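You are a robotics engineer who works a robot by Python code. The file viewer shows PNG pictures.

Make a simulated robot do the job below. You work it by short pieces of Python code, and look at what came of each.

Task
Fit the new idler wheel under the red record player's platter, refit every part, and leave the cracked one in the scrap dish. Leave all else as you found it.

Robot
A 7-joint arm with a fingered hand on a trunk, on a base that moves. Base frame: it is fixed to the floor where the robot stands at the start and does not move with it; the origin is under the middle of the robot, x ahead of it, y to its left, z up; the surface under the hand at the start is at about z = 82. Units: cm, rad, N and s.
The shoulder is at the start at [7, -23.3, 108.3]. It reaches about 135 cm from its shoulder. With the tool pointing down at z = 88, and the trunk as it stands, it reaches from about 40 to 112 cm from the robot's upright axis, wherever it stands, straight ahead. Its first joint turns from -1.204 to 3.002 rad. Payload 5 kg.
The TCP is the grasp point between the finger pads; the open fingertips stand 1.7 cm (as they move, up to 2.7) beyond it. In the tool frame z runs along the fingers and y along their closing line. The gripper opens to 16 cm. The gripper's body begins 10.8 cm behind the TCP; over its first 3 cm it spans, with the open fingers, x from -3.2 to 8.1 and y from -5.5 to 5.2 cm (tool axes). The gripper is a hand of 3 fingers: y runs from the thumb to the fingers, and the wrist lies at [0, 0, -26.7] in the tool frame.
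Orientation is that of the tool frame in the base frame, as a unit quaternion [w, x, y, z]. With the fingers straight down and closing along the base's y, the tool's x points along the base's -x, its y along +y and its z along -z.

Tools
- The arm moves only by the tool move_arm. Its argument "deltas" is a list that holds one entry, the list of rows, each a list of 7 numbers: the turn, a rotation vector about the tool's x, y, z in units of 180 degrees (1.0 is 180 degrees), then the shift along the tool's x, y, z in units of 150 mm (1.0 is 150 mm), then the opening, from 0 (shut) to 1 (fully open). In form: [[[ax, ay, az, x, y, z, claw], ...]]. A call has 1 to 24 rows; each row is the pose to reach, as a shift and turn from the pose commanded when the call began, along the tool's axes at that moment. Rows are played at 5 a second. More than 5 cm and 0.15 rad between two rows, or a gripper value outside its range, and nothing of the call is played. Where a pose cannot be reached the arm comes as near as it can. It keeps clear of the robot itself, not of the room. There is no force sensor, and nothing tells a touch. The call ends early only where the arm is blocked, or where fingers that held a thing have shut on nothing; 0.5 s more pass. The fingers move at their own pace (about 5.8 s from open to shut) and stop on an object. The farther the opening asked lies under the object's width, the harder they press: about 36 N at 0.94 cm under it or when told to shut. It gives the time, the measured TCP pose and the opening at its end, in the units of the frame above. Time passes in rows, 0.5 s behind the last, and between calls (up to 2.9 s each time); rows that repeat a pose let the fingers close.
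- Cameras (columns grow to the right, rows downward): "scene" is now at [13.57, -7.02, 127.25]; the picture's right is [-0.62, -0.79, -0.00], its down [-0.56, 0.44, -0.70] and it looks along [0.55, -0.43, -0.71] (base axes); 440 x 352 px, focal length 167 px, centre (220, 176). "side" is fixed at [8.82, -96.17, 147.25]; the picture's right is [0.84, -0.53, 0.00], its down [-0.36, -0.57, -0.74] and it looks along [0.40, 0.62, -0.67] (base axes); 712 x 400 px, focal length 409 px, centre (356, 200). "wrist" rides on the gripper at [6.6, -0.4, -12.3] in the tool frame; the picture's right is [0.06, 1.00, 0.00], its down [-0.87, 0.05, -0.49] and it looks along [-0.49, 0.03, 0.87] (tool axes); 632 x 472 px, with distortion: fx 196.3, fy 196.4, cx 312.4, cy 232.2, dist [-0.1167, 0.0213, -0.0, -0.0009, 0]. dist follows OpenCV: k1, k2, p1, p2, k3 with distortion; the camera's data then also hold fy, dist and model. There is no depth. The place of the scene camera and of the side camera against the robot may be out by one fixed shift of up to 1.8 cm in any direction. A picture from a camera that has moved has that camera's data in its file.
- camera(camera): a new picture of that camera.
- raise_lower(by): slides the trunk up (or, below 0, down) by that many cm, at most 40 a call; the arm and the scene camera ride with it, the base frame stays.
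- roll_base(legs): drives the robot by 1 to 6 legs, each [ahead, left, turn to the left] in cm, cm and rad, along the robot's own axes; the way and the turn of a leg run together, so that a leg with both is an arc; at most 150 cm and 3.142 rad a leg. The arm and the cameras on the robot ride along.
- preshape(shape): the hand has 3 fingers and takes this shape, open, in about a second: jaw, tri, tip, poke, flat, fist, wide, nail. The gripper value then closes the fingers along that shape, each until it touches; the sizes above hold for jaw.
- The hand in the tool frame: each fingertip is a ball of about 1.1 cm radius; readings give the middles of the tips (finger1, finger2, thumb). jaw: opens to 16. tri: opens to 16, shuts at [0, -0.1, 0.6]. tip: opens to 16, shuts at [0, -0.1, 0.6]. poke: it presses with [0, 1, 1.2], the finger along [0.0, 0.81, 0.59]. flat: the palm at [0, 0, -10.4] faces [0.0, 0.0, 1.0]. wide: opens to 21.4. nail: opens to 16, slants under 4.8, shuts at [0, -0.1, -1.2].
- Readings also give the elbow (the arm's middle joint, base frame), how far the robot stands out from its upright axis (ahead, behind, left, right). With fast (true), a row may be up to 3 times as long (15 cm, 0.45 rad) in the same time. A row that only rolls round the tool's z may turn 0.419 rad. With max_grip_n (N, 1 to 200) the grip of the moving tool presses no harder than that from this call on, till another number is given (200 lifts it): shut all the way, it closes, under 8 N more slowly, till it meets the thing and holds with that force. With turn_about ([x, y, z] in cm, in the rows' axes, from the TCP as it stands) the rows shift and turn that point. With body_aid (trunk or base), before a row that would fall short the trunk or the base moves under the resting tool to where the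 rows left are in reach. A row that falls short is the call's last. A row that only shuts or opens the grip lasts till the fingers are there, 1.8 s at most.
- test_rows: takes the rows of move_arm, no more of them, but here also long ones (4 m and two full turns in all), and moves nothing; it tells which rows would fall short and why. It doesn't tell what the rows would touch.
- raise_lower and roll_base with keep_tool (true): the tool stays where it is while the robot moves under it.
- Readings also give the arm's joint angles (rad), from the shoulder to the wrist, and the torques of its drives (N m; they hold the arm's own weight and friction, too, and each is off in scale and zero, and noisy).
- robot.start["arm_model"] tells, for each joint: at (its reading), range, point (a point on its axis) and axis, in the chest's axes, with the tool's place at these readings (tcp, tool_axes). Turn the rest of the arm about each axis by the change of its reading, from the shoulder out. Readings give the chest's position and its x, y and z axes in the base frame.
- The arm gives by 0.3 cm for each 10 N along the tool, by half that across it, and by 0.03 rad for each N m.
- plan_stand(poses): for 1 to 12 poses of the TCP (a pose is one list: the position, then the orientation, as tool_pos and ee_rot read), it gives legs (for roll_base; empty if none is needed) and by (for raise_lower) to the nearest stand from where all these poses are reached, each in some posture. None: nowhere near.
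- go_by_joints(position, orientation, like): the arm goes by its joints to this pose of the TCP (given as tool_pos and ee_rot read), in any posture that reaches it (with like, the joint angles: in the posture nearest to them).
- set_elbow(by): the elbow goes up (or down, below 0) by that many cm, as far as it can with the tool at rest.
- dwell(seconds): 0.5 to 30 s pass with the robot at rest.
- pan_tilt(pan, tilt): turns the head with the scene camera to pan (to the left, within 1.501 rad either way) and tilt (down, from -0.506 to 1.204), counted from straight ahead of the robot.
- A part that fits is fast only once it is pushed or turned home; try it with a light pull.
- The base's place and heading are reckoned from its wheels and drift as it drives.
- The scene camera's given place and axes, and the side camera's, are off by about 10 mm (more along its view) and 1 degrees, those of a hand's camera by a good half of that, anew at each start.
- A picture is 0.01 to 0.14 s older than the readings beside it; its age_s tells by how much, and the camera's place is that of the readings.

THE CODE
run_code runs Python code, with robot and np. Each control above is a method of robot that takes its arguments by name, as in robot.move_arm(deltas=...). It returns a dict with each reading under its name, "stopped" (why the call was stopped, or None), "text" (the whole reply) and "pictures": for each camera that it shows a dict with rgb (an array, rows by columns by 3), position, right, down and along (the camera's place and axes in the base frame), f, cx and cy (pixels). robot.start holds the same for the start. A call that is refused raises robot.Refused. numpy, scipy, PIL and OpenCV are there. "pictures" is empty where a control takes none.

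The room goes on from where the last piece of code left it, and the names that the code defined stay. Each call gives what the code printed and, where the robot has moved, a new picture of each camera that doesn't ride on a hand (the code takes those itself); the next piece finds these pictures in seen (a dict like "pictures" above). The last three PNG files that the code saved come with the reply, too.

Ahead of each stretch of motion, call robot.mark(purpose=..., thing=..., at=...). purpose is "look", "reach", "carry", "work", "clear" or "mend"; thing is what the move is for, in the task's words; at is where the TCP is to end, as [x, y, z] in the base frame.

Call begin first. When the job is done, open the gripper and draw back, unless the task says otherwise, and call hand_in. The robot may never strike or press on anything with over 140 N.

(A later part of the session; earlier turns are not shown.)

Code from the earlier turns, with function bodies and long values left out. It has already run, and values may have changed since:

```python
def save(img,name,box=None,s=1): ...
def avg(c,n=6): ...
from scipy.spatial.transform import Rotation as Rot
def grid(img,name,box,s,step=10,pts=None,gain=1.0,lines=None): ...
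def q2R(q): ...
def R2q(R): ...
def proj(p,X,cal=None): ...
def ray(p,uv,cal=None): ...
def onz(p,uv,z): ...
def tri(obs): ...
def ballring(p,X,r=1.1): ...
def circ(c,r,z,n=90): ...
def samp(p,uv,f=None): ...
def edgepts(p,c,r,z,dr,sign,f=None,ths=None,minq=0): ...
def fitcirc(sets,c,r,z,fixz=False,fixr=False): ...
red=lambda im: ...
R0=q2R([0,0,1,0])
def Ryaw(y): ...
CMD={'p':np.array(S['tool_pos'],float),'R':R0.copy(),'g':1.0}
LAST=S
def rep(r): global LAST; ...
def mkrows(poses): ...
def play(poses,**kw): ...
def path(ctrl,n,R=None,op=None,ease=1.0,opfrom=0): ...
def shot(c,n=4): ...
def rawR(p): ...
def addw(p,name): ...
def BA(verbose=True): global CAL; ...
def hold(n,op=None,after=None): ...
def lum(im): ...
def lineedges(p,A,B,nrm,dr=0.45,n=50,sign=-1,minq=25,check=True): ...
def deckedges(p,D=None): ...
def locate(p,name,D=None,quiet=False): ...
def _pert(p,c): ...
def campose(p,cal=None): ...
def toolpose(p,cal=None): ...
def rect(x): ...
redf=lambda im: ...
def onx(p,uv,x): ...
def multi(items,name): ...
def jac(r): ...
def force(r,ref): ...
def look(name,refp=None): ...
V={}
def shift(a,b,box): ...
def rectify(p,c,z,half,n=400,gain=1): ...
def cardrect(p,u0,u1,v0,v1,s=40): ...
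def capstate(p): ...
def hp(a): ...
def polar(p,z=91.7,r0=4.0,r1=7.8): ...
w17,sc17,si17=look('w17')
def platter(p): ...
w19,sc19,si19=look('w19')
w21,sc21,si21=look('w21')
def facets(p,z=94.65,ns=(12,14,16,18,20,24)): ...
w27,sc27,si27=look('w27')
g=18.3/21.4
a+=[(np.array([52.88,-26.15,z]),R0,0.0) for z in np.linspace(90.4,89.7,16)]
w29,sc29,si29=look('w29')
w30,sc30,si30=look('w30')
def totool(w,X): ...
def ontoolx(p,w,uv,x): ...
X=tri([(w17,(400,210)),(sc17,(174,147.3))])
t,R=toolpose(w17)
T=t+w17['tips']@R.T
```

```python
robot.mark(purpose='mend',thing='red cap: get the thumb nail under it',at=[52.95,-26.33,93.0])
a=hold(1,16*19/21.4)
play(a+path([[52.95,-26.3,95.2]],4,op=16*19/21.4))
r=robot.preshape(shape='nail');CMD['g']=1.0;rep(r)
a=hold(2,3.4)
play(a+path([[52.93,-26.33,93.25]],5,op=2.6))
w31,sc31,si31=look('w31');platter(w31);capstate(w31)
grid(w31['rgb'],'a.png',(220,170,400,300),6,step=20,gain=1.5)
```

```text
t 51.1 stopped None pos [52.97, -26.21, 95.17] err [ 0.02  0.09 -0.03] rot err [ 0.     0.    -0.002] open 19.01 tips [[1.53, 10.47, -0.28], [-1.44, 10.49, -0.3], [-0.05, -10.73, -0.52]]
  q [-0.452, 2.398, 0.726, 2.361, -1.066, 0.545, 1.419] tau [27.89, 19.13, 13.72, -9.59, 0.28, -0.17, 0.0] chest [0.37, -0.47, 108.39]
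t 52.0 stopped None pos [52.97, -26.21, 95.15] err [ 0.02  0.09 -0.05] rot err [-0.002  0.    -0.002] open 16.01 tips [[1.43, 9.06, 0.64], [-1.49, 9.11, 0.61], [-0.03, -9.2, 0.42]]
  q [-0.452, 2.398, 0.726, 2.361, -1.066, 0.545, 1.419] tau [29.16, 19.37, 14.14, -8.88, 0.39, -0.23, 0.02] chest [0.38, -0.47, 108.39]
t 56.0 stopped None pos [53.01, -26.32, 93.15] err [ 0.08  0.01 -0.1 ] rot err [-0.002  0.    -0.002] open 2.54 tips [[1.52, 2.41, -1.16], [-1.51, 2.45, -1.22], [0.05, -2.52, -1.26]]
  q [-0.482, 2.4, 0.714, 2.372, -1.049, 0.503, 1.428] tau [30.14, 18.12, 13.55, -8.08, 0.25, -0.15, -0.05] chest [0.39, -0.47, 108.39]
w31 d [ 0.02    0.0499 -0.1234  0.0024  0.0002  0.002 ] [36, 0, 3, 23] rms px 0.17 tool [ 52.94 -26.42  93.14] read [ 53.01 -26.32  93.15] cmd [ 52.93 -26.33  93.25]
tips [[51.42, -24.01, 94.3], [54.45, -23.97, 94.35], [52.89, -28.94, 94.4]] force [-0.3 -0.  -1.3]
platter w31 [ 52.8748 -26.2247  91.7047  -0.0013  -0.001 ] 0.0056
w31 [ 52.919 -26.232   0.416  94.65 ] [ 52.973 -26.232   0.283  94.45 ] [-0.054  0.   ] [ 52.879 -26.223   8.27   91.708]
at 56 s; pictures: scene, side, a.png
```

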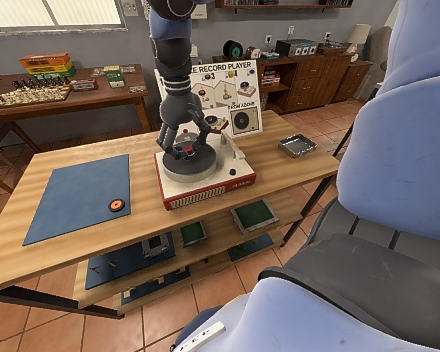

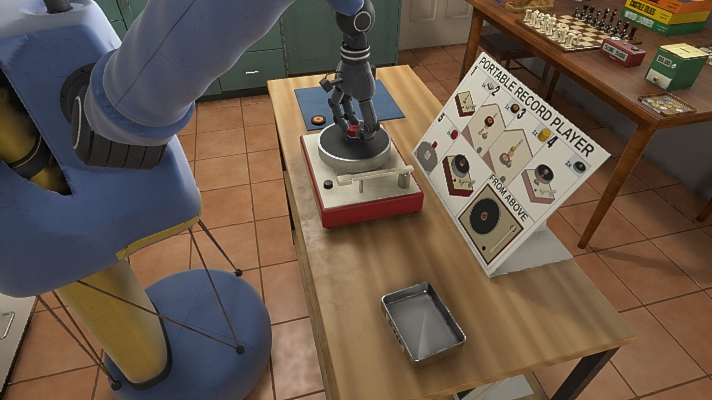

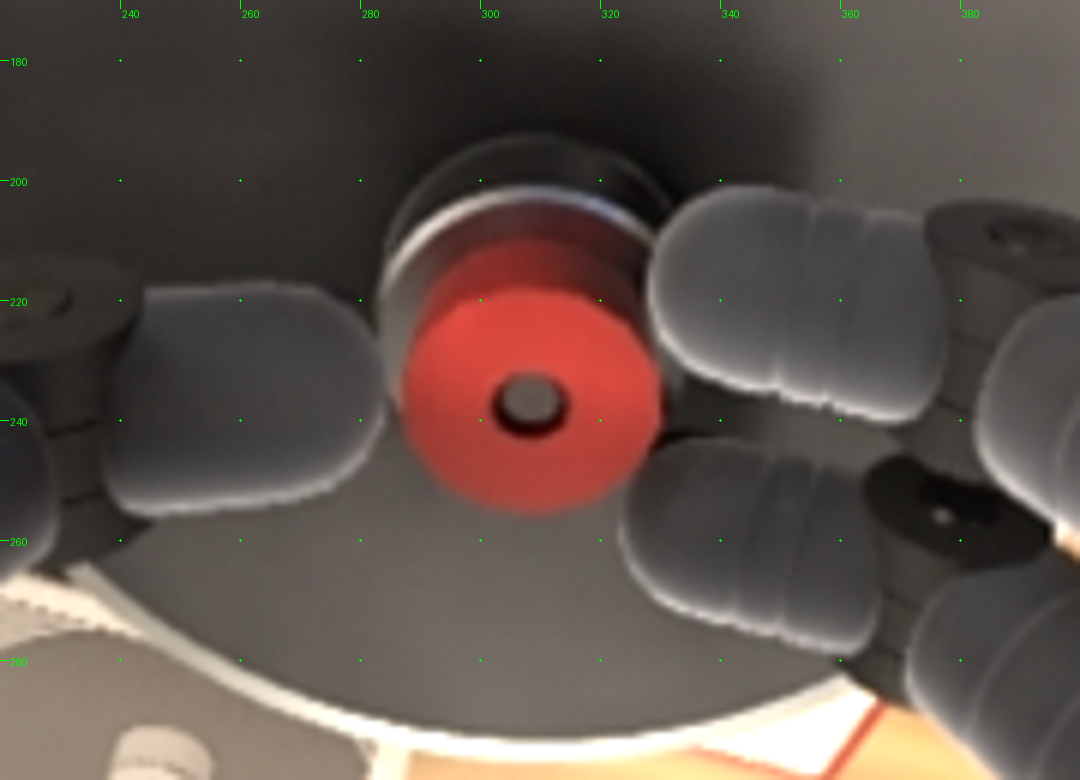

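```python
def Rlean(a,R=None): return Rot.from_rotvec([a,0,0]).as_matrix()@(R0 if R is None else R)
OFF=CMD['p']-toolpose(w31)[0]; print(OFF)
TB=np.array([0,-2.5,-1.27])
def thumbat(dist,z,a,g,tb=TB):
    R=Rlean(a); return (np.array([52.92,-26.22-dist,z])-R@tb+OFF,R,g)
g=2.6/16
a=[thumbat(2.65,94.48,0.07,g),thumbat(2.6,94.48,0.14,g),thumbat(2.58,94.4,0.2,g),thumbat(2.58,94.15,0.2,g),thumbat(2.58,93.95,0.2,g)]
print(robot.test_rows(deltas=[mkrows(a+[thumbat(2.58,93.95,0.55,g)])])['text'])
play(a)
w32,sc32,si32=look('w32');platter(w32);capstate(w32)
grid(w32['rgb'],'a.png',(220,170,400,300),6,step=20,gain=1.5)
multi([(si32['rgb'],(320,95,390,160),11,dict(gain=2)),(sc32['rgb'],(150,115,220,180),11,dict(gain=2))],'c.png')
```

```text
[-0.00651585  0.0944888   0.11142589]
every row is in reach
fingertips at the last pose, as now bent (base frame): [[51.5, -24.5, 96.5], [54.5, -24.5, 96.5], [52.9, -28.7, 94.0]]
t 57.5 stopped None pos [53.05, -26.08, 93.42] err [ 0.14 -0.08  0.11] rot err [-0.0036  0.0022 -0.0018] open 2.57 tips [[1.48, 2.32, -1.11], [-1.51, 2.45, -1.22], [-0.01, -2.49, -1.38]]
  q [-0.469, 2.241, 0.7, 2.361, -0.988, 0.529, 1.37] tau [25.91, 23.54, 14.46, -6.69, 0.8, -0.23, 0.04] chest [0.35, -0.51, 108.39]
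w32 d [-0.0129  0.0946  0.0037  0.0012  0.0001  0.0026] [34, 0, 4, 20] rms px 0.12 tool [ 52.9  -26.07  93.32] read [ 53.05 -26.08  93.42] cmd [ 52.91 -26.    93.31]
tips [[51.43, -24.01, 94.87], [54.42, -23.9, 94.99], [52.91, -28.78, 94.19]] force [ 0.4  3.6 -6.4]
platter w32 [ 52.8769 -26.2043  91.6868  -0.0015   0.0007] 0.0064
w32 [ 52.91  -26.209   0.417  94.65 ] [ 52.928 -26.2     0.297  94.45 ] [-0.018 -0.009] [ 52.882 -26.207   8.27   91.693]
at 57 s; pictures: scene, side, a.png, c.png
```

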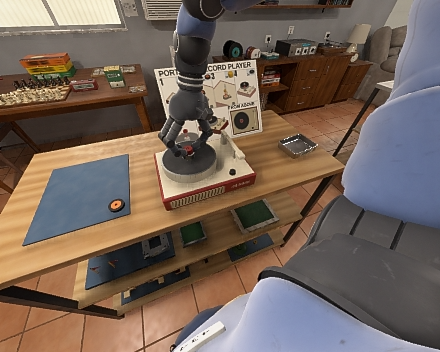

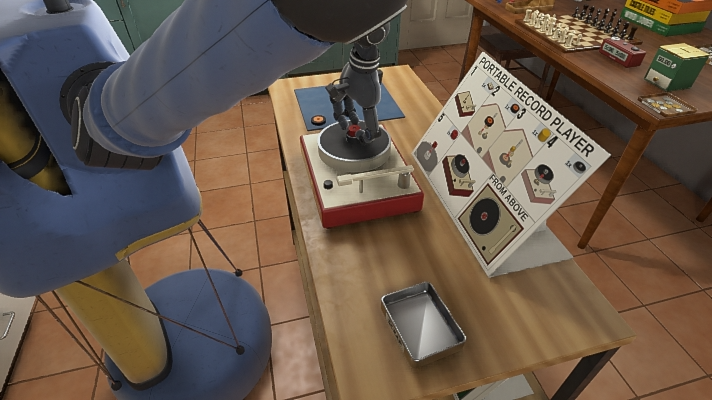

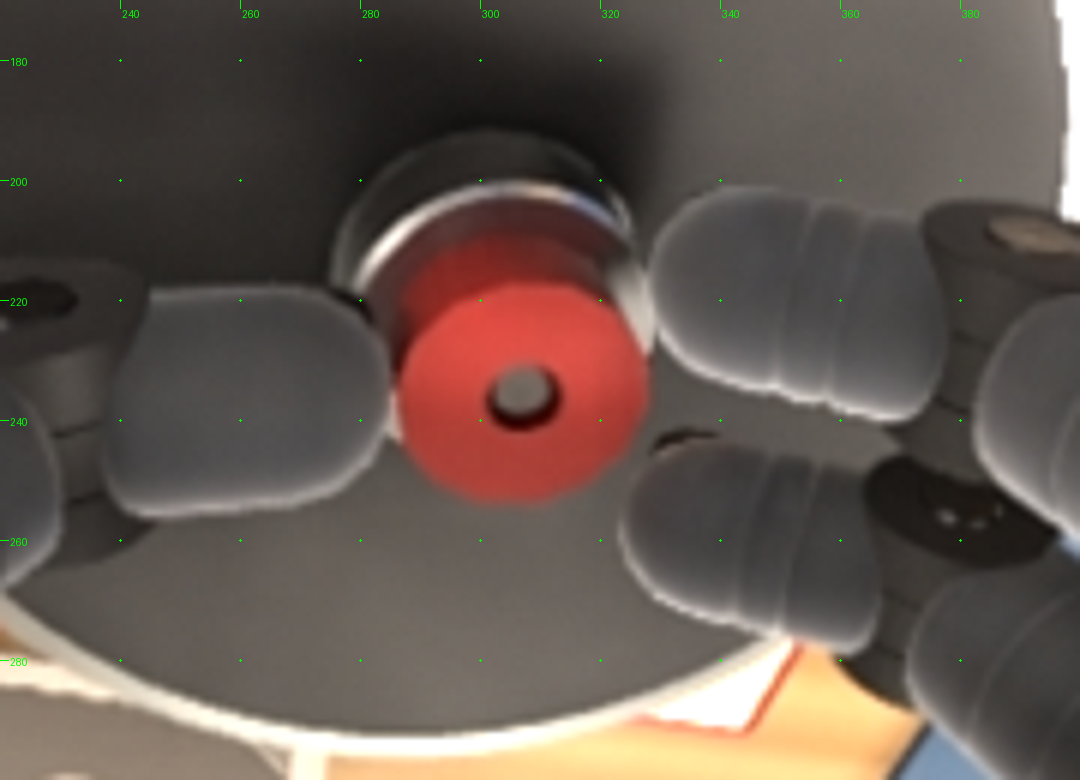

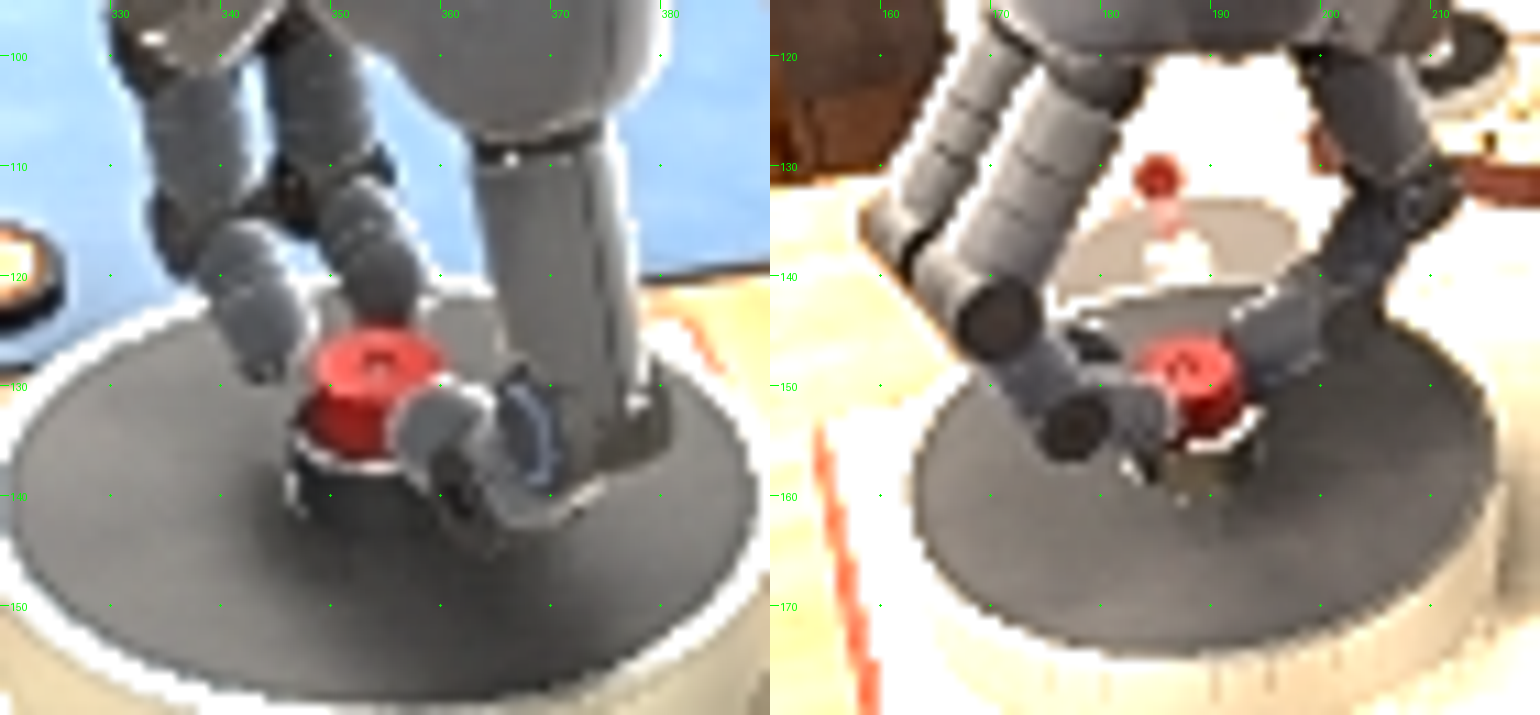

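```python
p=CMD['p']+[0,-0.05,-0.15]
play([(p,CMD['R'],0.0)]*9)
w33,sc33,si33=look('w33');platter(w33);capstate(w33)
grid(w33['rgb'],'a.png',(220,170,400,300),6,step=20,gain=1.5)
multi([(si33['rgb'],(320,95,390,160),11,dict(gain=2)),(sc33['rgb'],(150,115,220,180),11,dict(gain=2))],'c.png')
```

```text
t 59.4 stopped None pos [52.98, -26.19, 93.33] err [ 0.07 -0.14  0.17] rot err [-0.0076 -0.0022  0.0018] open 1.46 tips [[1.54, 1.72, -1.15], [-1.58, 1.74, -1.19], [0.0, -2.11, -1.41]]
  q [-0.469, 2.241, 0.696, 2.363, -0.99, 0.525, 1.365] tau [27.01, 23.71, 14.9, -7.56, 2.21, -0.17, -0.02] chest [0.29, -0.58, 108.42]
w33 d [0.0635 0.129  0.0085 0.0021 0.0001 0.001 ] [34, 0, 5, 19] rms px 0.1 tool [ 52.88 -26.21  93.25] read [ 52.98 -26.19  93.33] cmd [ 52.91 -26.05  93.16]
tips [[51.34, -24.75, 94.7], [54.46, -24.73, 94.75], [52.89, -28.55, 94.23]] force [ 1.2  7.4 -5.3]
platter w33 [ 52.8716 -26.2077  91.6823  -0.0025   0.0008] 0.006
w33 [ 52.899 -26.221   0.414  94.65 ] [ 52.92  -26.209   0.293  94.45 ] [-0.021 -0.012] [ 52.88  -26.216   8.27   91.688]
at 59 s; pictures: scene, side, a.png, c.png
```

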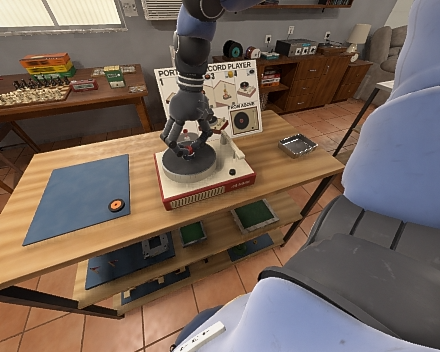

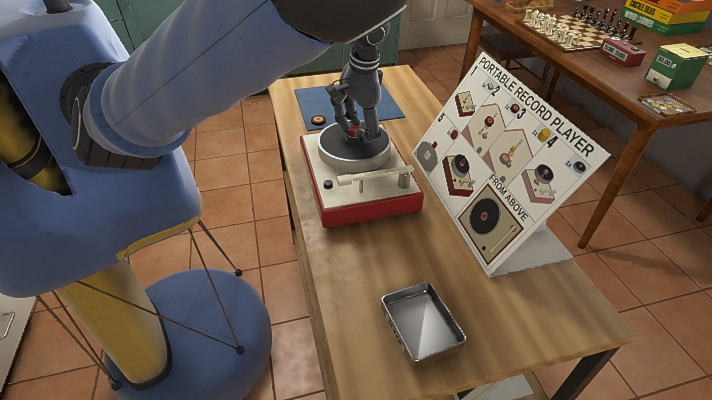

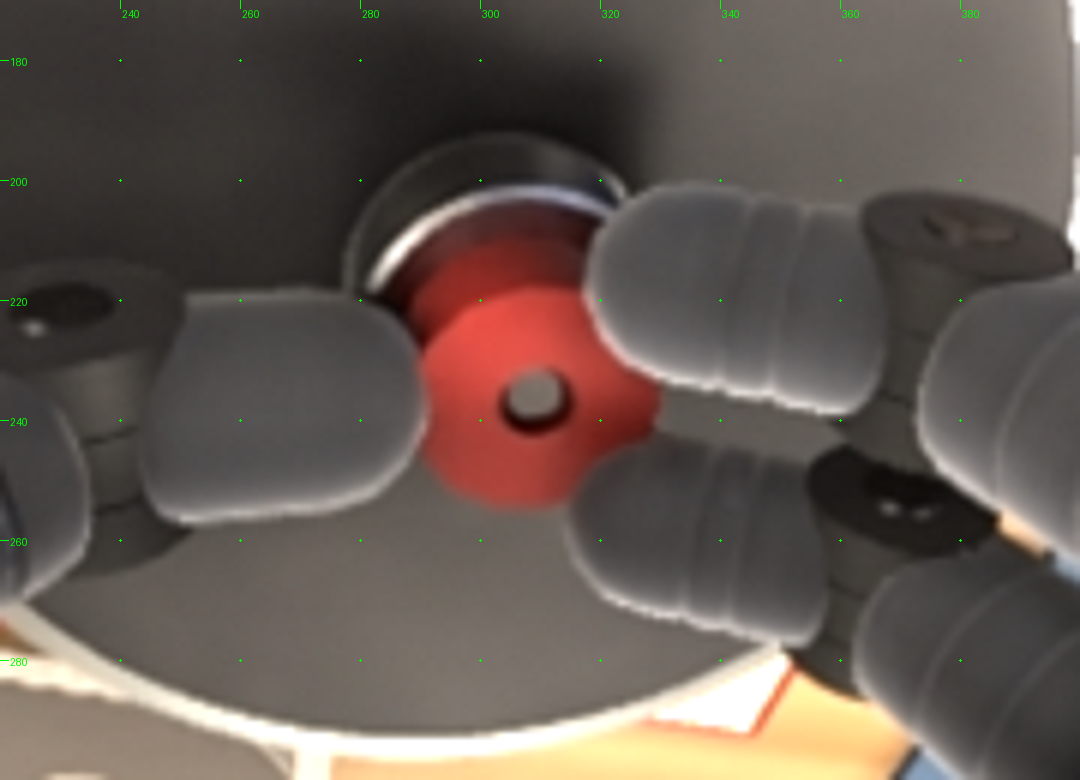

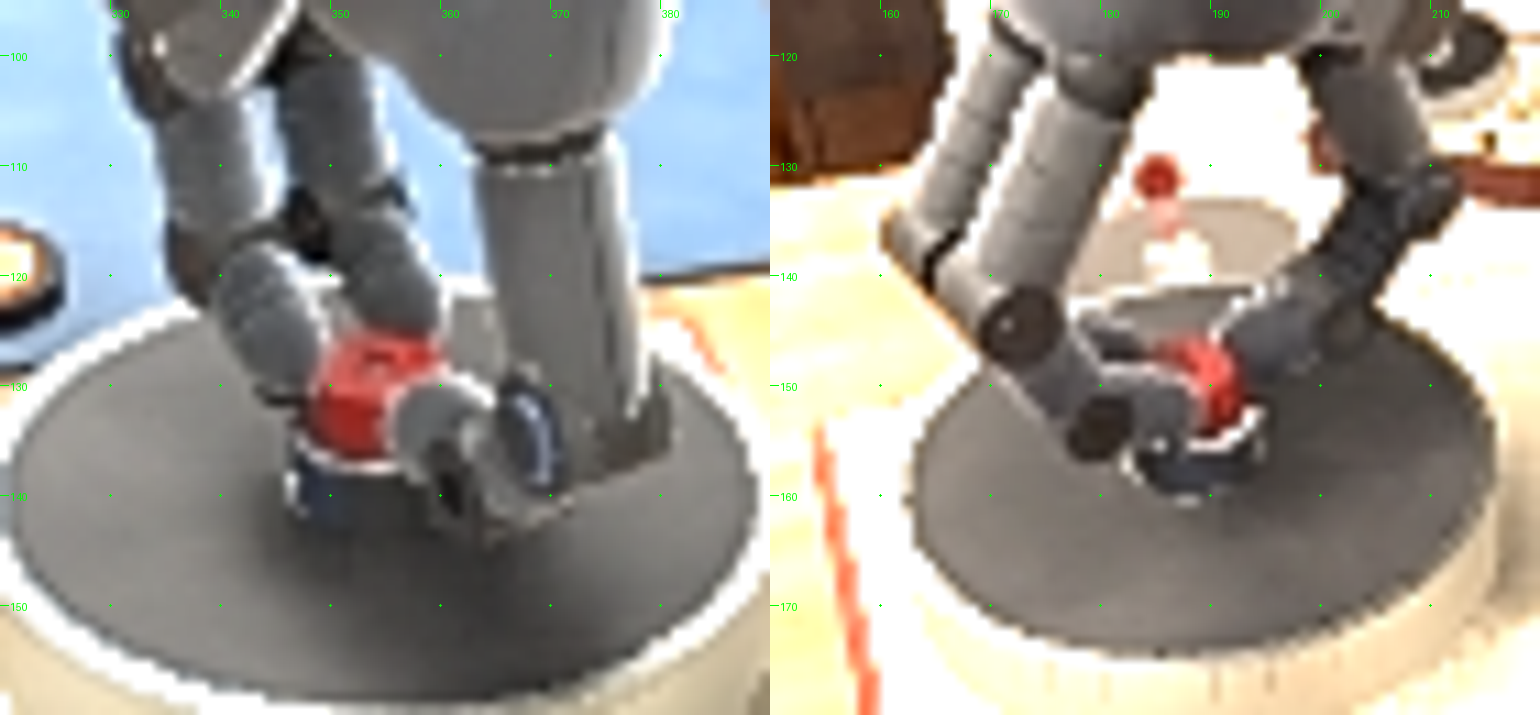

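```python
TB2=np.array([0,-2.11,-1.41])
print(CMD['p']+CMD['R']@TB2-OFF)
play([thumbat(2.15,93.85,0.23,0.0,TB2),thumbat(2.1,93.6,0.26,0.0,TB2),thumbat(2.1,93.45,0.28,0.0,TB2),thumbat(2.1,93.45,0.28,0.0,TB2)])
w34,sc34,si34=look('w34');platter(w34);capstate(w34)
grid(w34['rgb'],'a.png',(220,170,400,300),6,step=20,gain=1.5)
multi([(si34['rgb'],(320,95,390,160),11,dict(gain=2)),(sc34['rgb'],(150,115,220,180),11,dict(gain=2))],'c.png')
```

```text
[ 52.92       -28.49558774  94.01469036]
t 60.3 stopped None pos [52.98, -26.2, 93.32] err [ 0.07 -0.39  0.53] rot err [-0.0253  0.0014  0.0042] open 1.53 tips [[1.51, 1.74, -1.03], [-1.47, 1.82, -1.05], [-0.01, -2.1, -1.56]]
  q [-0.468, 2.192, 0.689, 2.358, -0.969, 0.534, 1.344] tau [19.76, 25.41, 14.34, -2.94, 5.34, 0.9, 0.15] chest [0.15, -0.7, 108.3]
w34 d [ 0.0396 -0.0177 -0.0608  0.0004 -0.0009  0.0008] [33, 0, 7, 18] rms px 0.11 tool [ 52.9  -26.24  93.24] read [ 52.98 -26.2   93.32] cmd [ 52.91 -25.81  92.79]
tips [[51.39, -24.82, 94.68], [54.37, -24.73, 94.72], [52.92, -28.66, 94.22]] force [ -0.2  21.4 -16.7]
platter w34 [ 52.8826 -26.22    91.6825  -0.0021   0.0007] 0.0058
w34 [ 52.933 -26.233   0.416  94.65 ] [ 52.928 -26.232   0.305  94.45 ] [ 0.005 -0.001] [ 52.891 -26.225   8.27   91.688]
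at 60 s; pictures: scene, side, a.png, c.png
```

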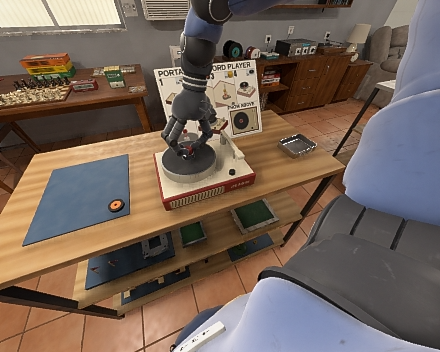

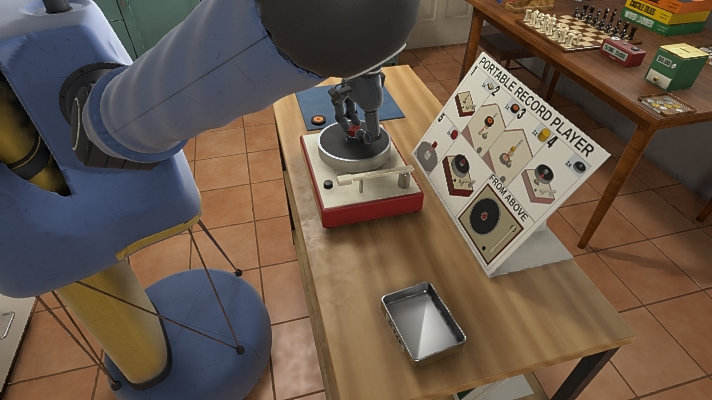

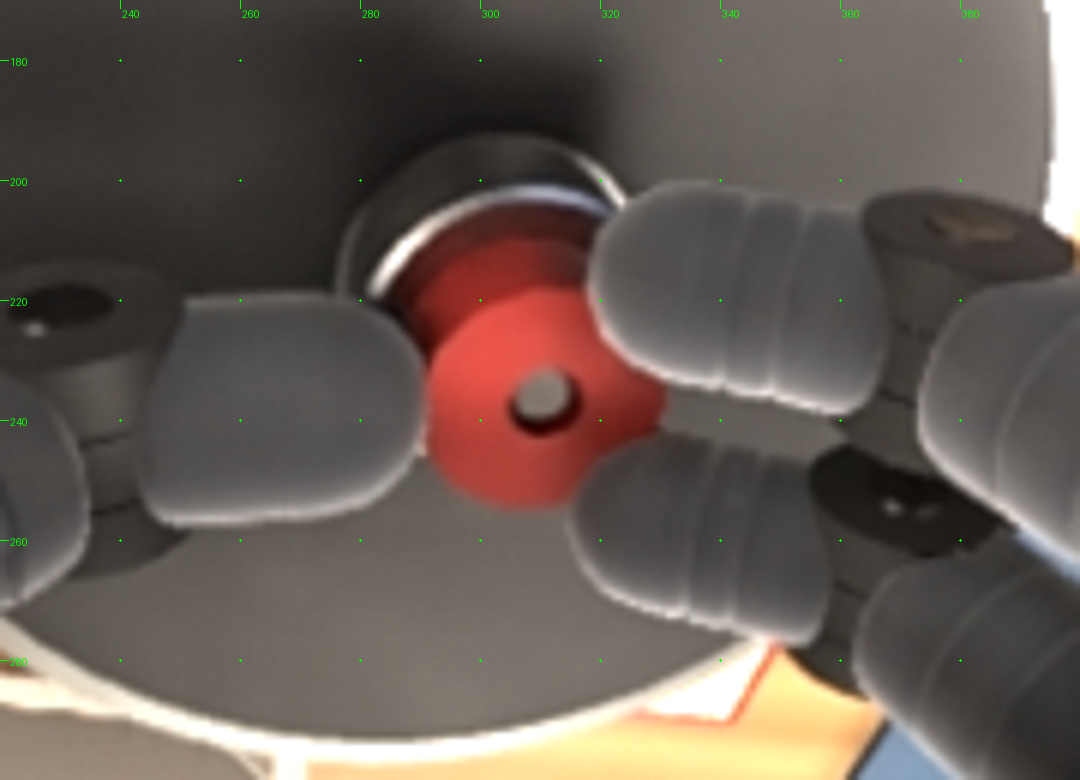

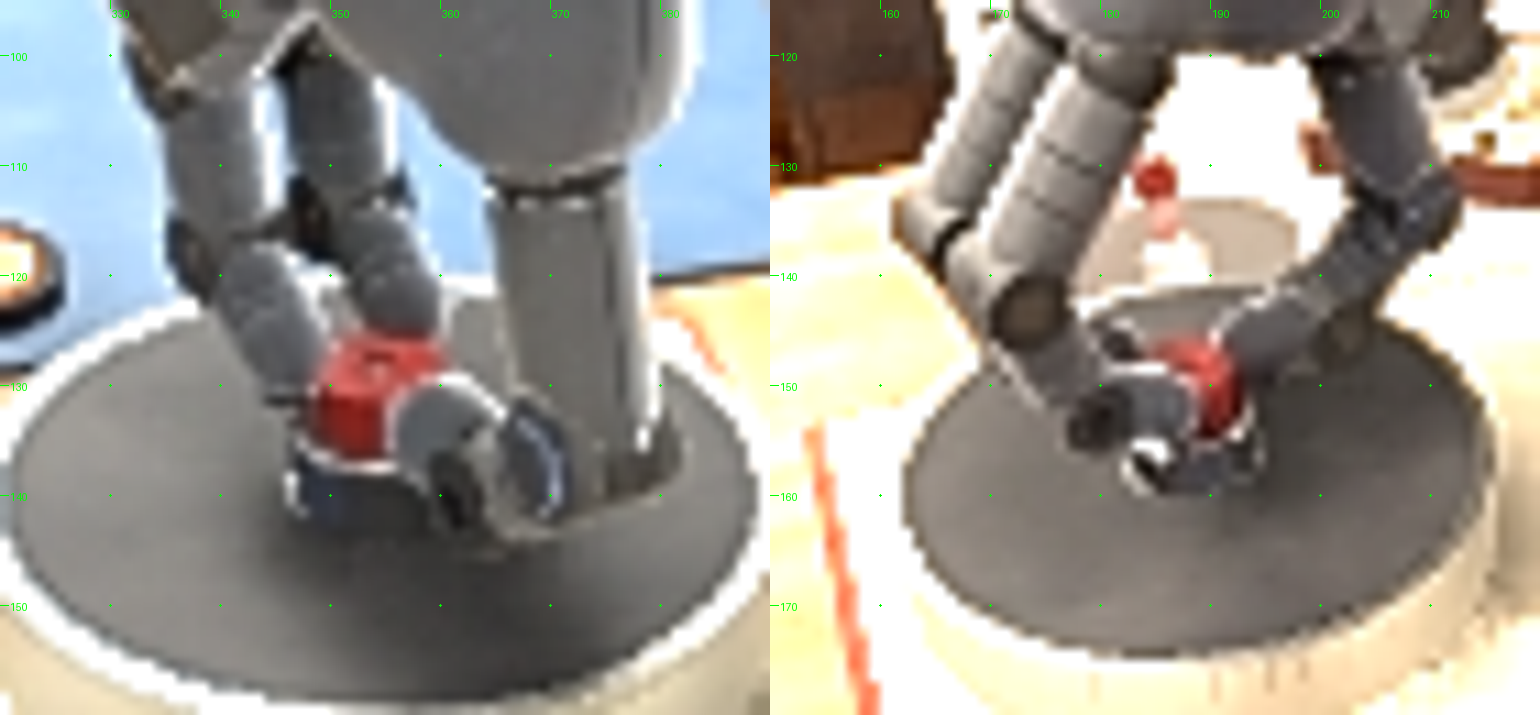

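```python
robot.mark(purpose='mend',thing='red cap: even grip with the pads',at=[52.92,-26.33,92.95])
g=2.5/16
a=[thumbat(2.45,94.3,0.24,g,TB2),thumbat(2.45,94.4,0.2,g,TB2),(np.array([52.92,-26.25,93.5]),Rlean(0.1),g),(np.array([52.92,-26.33,93.35]),R0,g),(np.array([52.92,-26.33,93.35]),R0,g),(np.array([52.92,-26.33,93.2]),R0,2.2/16),(np.array([52.92,-26.33,92.9]),R0,2.2/16)]
play(a+hold(1,None,a)+hold(6,0,a))
w35,sc35,si35=look('w35');platter(w35);capstate(w35)
grid(w35['rgb'],'a.png',(220,170,400,300),6,step=20,gain=1.5)
```

```text
t 63.9 stopped None pos [52.96, -26.33, 92.81] err [ 0.04  0.   -0.09] rot err [ 0.006  0.    -0.002] open 1.37 tips [[1.47, 1.59, -1.31], [-1.5, 1.48, -1.32], [0.0, -2.05, -1.39]]
  q [-0.487, 2.393, 0.717, 2.374, -1.049, 0.499, 1.426] tau [28.92, 18.57, 12.83, -7.86, 0.17, -0.24, 0.06] chest [0.26, -0.49, 108.27]
w35 d [-0.0788  0.1467  0.0362  0.0023 -0.0003  0.0009] [35, 0, 2, 21] rms px 0.07 tool [ 52.95 -26.33  92.89] read [ 52.96 -26.33  92.81] cmd [ 52.92 -26.33  92.9 ]
tips [[51.47, -24.75, 94.21], [54.44, -24.86, 94.22], [52.95, -28.39, 94.27]] force [ 0.  -0.3 -3.5]
platter w35 [ 52.883  -26.2075  91.6894  -0.0012  -0.001 ] 0.0062
w35 [ 52.923 -26.216   0.413  94.65 ] [ 52.965 -26.222   0.284  94.45 ] [-0.042  0.006] [ 52.887 -26.205   8.27   91.689]
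at 64 s; pictures: scene, side, a.png
```

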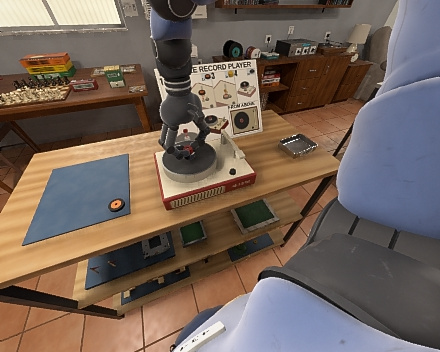

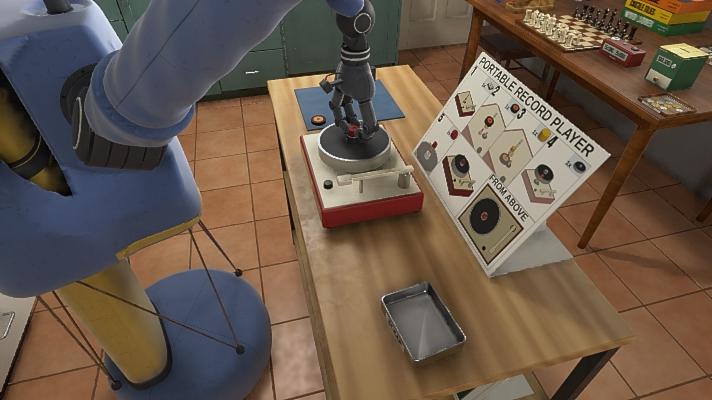

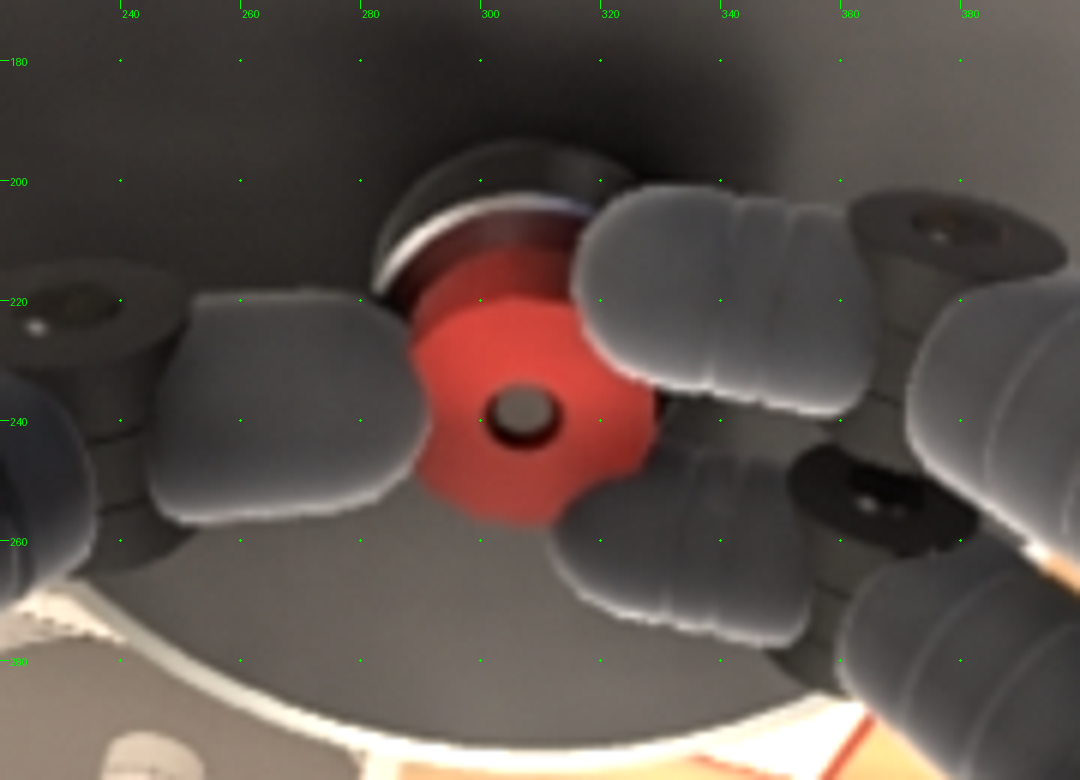

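```python
robot.mark(purpose='work',thing='red cap: pull it off the spindle',at=[52.95,-26.33,95.0])
z0=toolpose(w35)[0][2]
for i,z in enumerate((93.95,94.3,94.65,95.0,95.35)):
    play([(np.array([52.95,-26.33,z]),R0,0.0)])
    w,sc,si=look('w36_%d'%i)
    try: capstate(w)
    except Exception as e: print(e)
    if LAST['stopped'] or toolpose(w)[0][2]-z0>0.65: break
w36=w
multi([(p['rgb'],(255,185,365,285),7,dict(gain=1.5)) for p in (w35,w36)],'a.png')
multi([(si['rgb'],(320,95,390,160),11,dict(gain=2)),(sc['rgb'],(150,115,220,180),11,dict(gain=2))],'c.png')
```

```text
t 64.4 stopped None pos [53.05, -26.27, 93.06] err [ 0.1   0.06 -0.89] rot err [0.002 0.    0.   ] open 1.09 tips [[1.49, 1.66, -1.16], [-1.5, 1.56, -1.03], [0.01, -1.97, -1.28]]
  q [-0.478, 2.396, 0.717, 2.374, -1.052, 0.508, 1.426] tau [40.02, 19.6, 21.76, -11.41, 0.26, 0.63, -0.13] chest [0.47, -0.46, 108.04]
w36_0 d [ 0.0366  0.0536 -0.0391  0.0014  0.0001  0.0008] [36, 0, 4, 21] rms px 0.08 tool [ 52.93 -26.43  93.09] read [ 53.05 -26.27  93.06] cmd [ 52.95 -26.33  93.95]
tips [[51.44, -24.78, 94.25], [54.43, -24.87, 94.12], [52.92, -28.41, 94.36]] force [-3.5  1.  21.9]
w36_0 [ 52.913 -26.215   0.414  94.65 ] [ 52.946 -26.215   0.28   94.45 ] [-0.033  0.   ] [ 52.878 -26.204   8.27   91.695]
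t 65.0 stopped None pos [52.87, -26.43, 93.46] err [-0.08 -0.1  -0.84] rot err [-0.002  0.002  0.002] open 0.96 tips [[1.49, 1.66, -1.16], [-1.5, 1.56, -1.03], [-0.04, -1.96, -1.29]]
  q [-0.473, 2.398, 0.719, 2.375, -1.054, 0.511, 1.428] tau [42.8, 20.72, 23.49, -14.97, 1.08, -0.4, -0.03] chest [0.46, -0.5, 108.08]
w36_1 d [ 0.1126  0.1334 -0.2419 -0.0055  0.0022 -0.0018] [37, 1, 4, 21] rms px 0.12 tool [ 52.92 -26.47  93.17] read [ 52.87 -26.43  93.46] cmd [ 52.95 -26.33  94.3 ]
tips [[51.43, -24.8, 94.32], [54.42, -24.9, 94.18], [52.96, -28.42, 94.48]] force [ 0.6  2.9 26. ]
w36_1 [ 52.906 -26.264   0.414  94.65 ] [ 52.942 -26.261   0.28   94.45 ] [-0.036 -0.003] [ 52.873 -26.234   8.27   91.709]
t 65.7 stopped None pos [53.24, -26.28, 94.62] err [ 0.29  0.05 -0.03] rot err [ 0.    -0.002  0.   ] open 0.93 tips [[1.45, 1.73, -0.93], [-1.55, 1.6, -1.03], [0.08, -1.92, -1.46]]
  q [-0.454, 2.398, 0.723, 2.368, -1.061, 0.534, 1.421] tau [36.17, 20.37, 21.07, -12.77, 1.33, -0.31, 0.18] chest [0.46, -0.5, 108.18]
w36_2 d [ 0.2359 -0.0215 -0.2896 -0.     -0.0002 -0.0193] [39, 0, 3, 0] rms px 0.05 tool [ 53.19 -26.59  94.41] read [ 53.24 -26.28  94.62] cmd [ 52.95 -26.33  94.65]
tips [[51.76, -24.83, 95.32], [54.76, -25.0, 95.42], [53.08, -28.49, 95.89]] force [ 0.6  3.7 15.2]
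index 0 is out of bounds for axis 1 with size 0
at 66 s; pictures: scene, side, a.png, c.png
```

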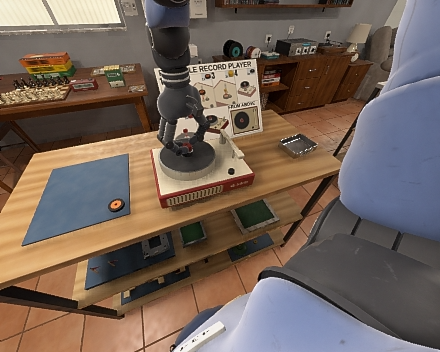

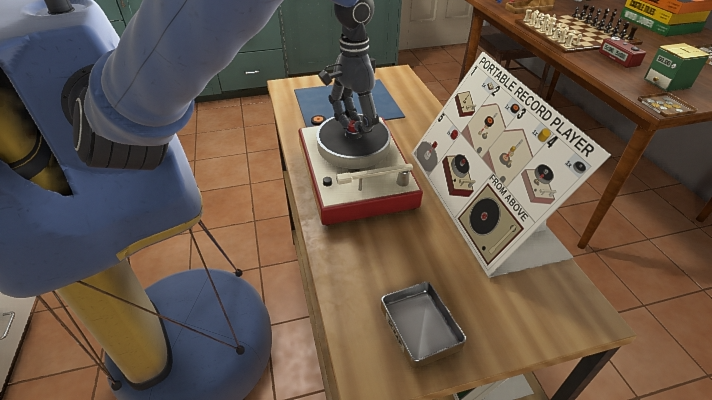

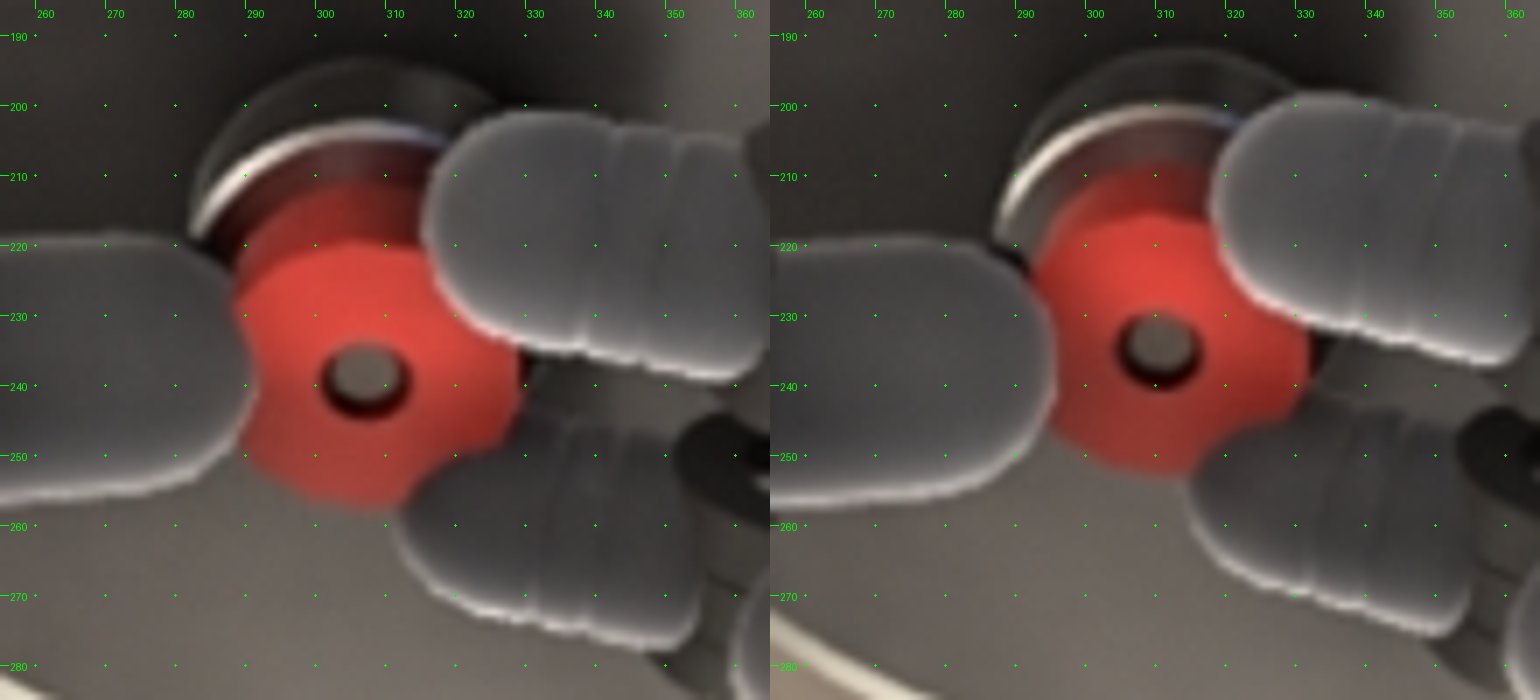

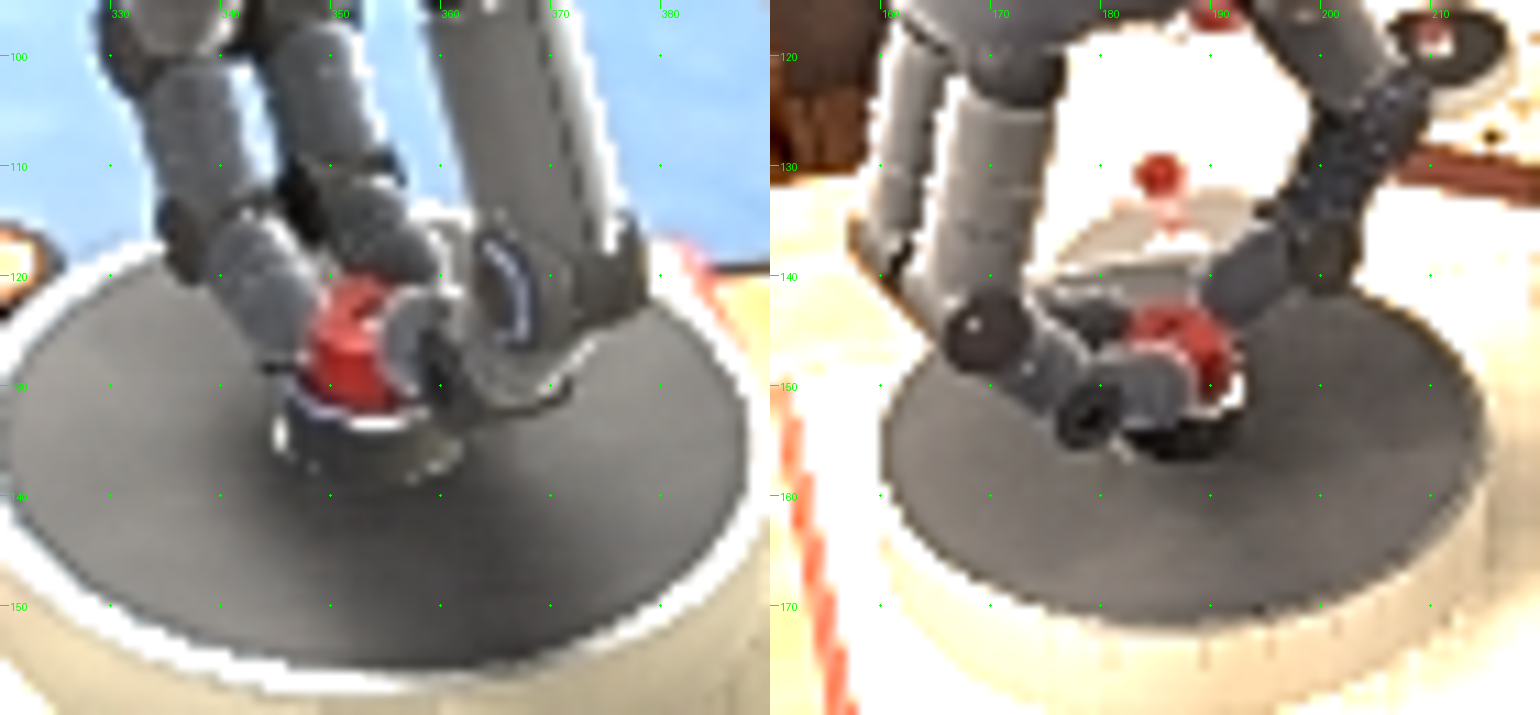

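```python
robot.mark(purpose='mend',thing='record player: set it back down',at=[52.95,-26.33,92.95])
play(path([[52.95,-26.33,92.95]],7,ease=0.5))
w37,sc37,si37=look('w37')
print(shift(si19,si37,(315,175,365,232)),shift(si19,si37,(385,162,428,215)),shift(si19,si37,(295,128,318,160)))
try: capstate(w37);platter(w37)
except Exception as e: print(e)
multi([(p['rgb'],(255,185,365,285),7,dict(gain=1.5)) for p in (w35,w37)],'a.png')
multi([(p['rgb'],(290,100,435,240),3.6) for p in (si35,V['w36_2'][2],si37)],'b.png')
```

```text
t 68.0 stopped None pos [53.13, -26.16, 93.48] err [0.18 0.17 0.53] rot err [-0.016  0.     0.004] open 0.98 tips [[1.51, 1.91, -0.86], [-1.45, 1.78, -0.8], [0.0, -1.72, -1.61]]
  q [-0.494, 2.403, 0.738, 2.37, -1.073, 0.503, 1.428] tau [35.63, 17.14, 16.0, -9.43, -1.25, 0.61, 0.03] chest [0.31, -0.46, 108.34]
w37 d [-0.0913  0.021   0.0099  0.0003  0.0002  0.0102] [36, 0, 4, 0] rms px 0.06 tool [ 53.09 -26.24  93.43] read [ 53.13 -26.16  93.48] cmd [ 52.95 -26.33  92.95]
tips [[51.56, -24.34, 94.26], [54.52, -24.43, 94.2], [53.11, -27.94, 95.07]] force [-3.9 -3.9 12.2]
(array([-0.831, -1.716], dtype=float32), 0.994) (array([-1.034, -1.33 ], dtype=float32), 0.969) (array([ 0.014, -0.744], dtype=float32), 0.956)
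w37 [ 53.042 -25.93    0.373  94.65 ] [ 53.118 -26.211   0.082  94.45 ] [-0.076  0.281] [ 53.032 -25.776   8.27   91.693]
platter w37 [ 53.1298 -25.9356  92.1335   0.0619  -0.0016] 0.0383
at 68 s; pictures: scene, side, a.png, b.png
```

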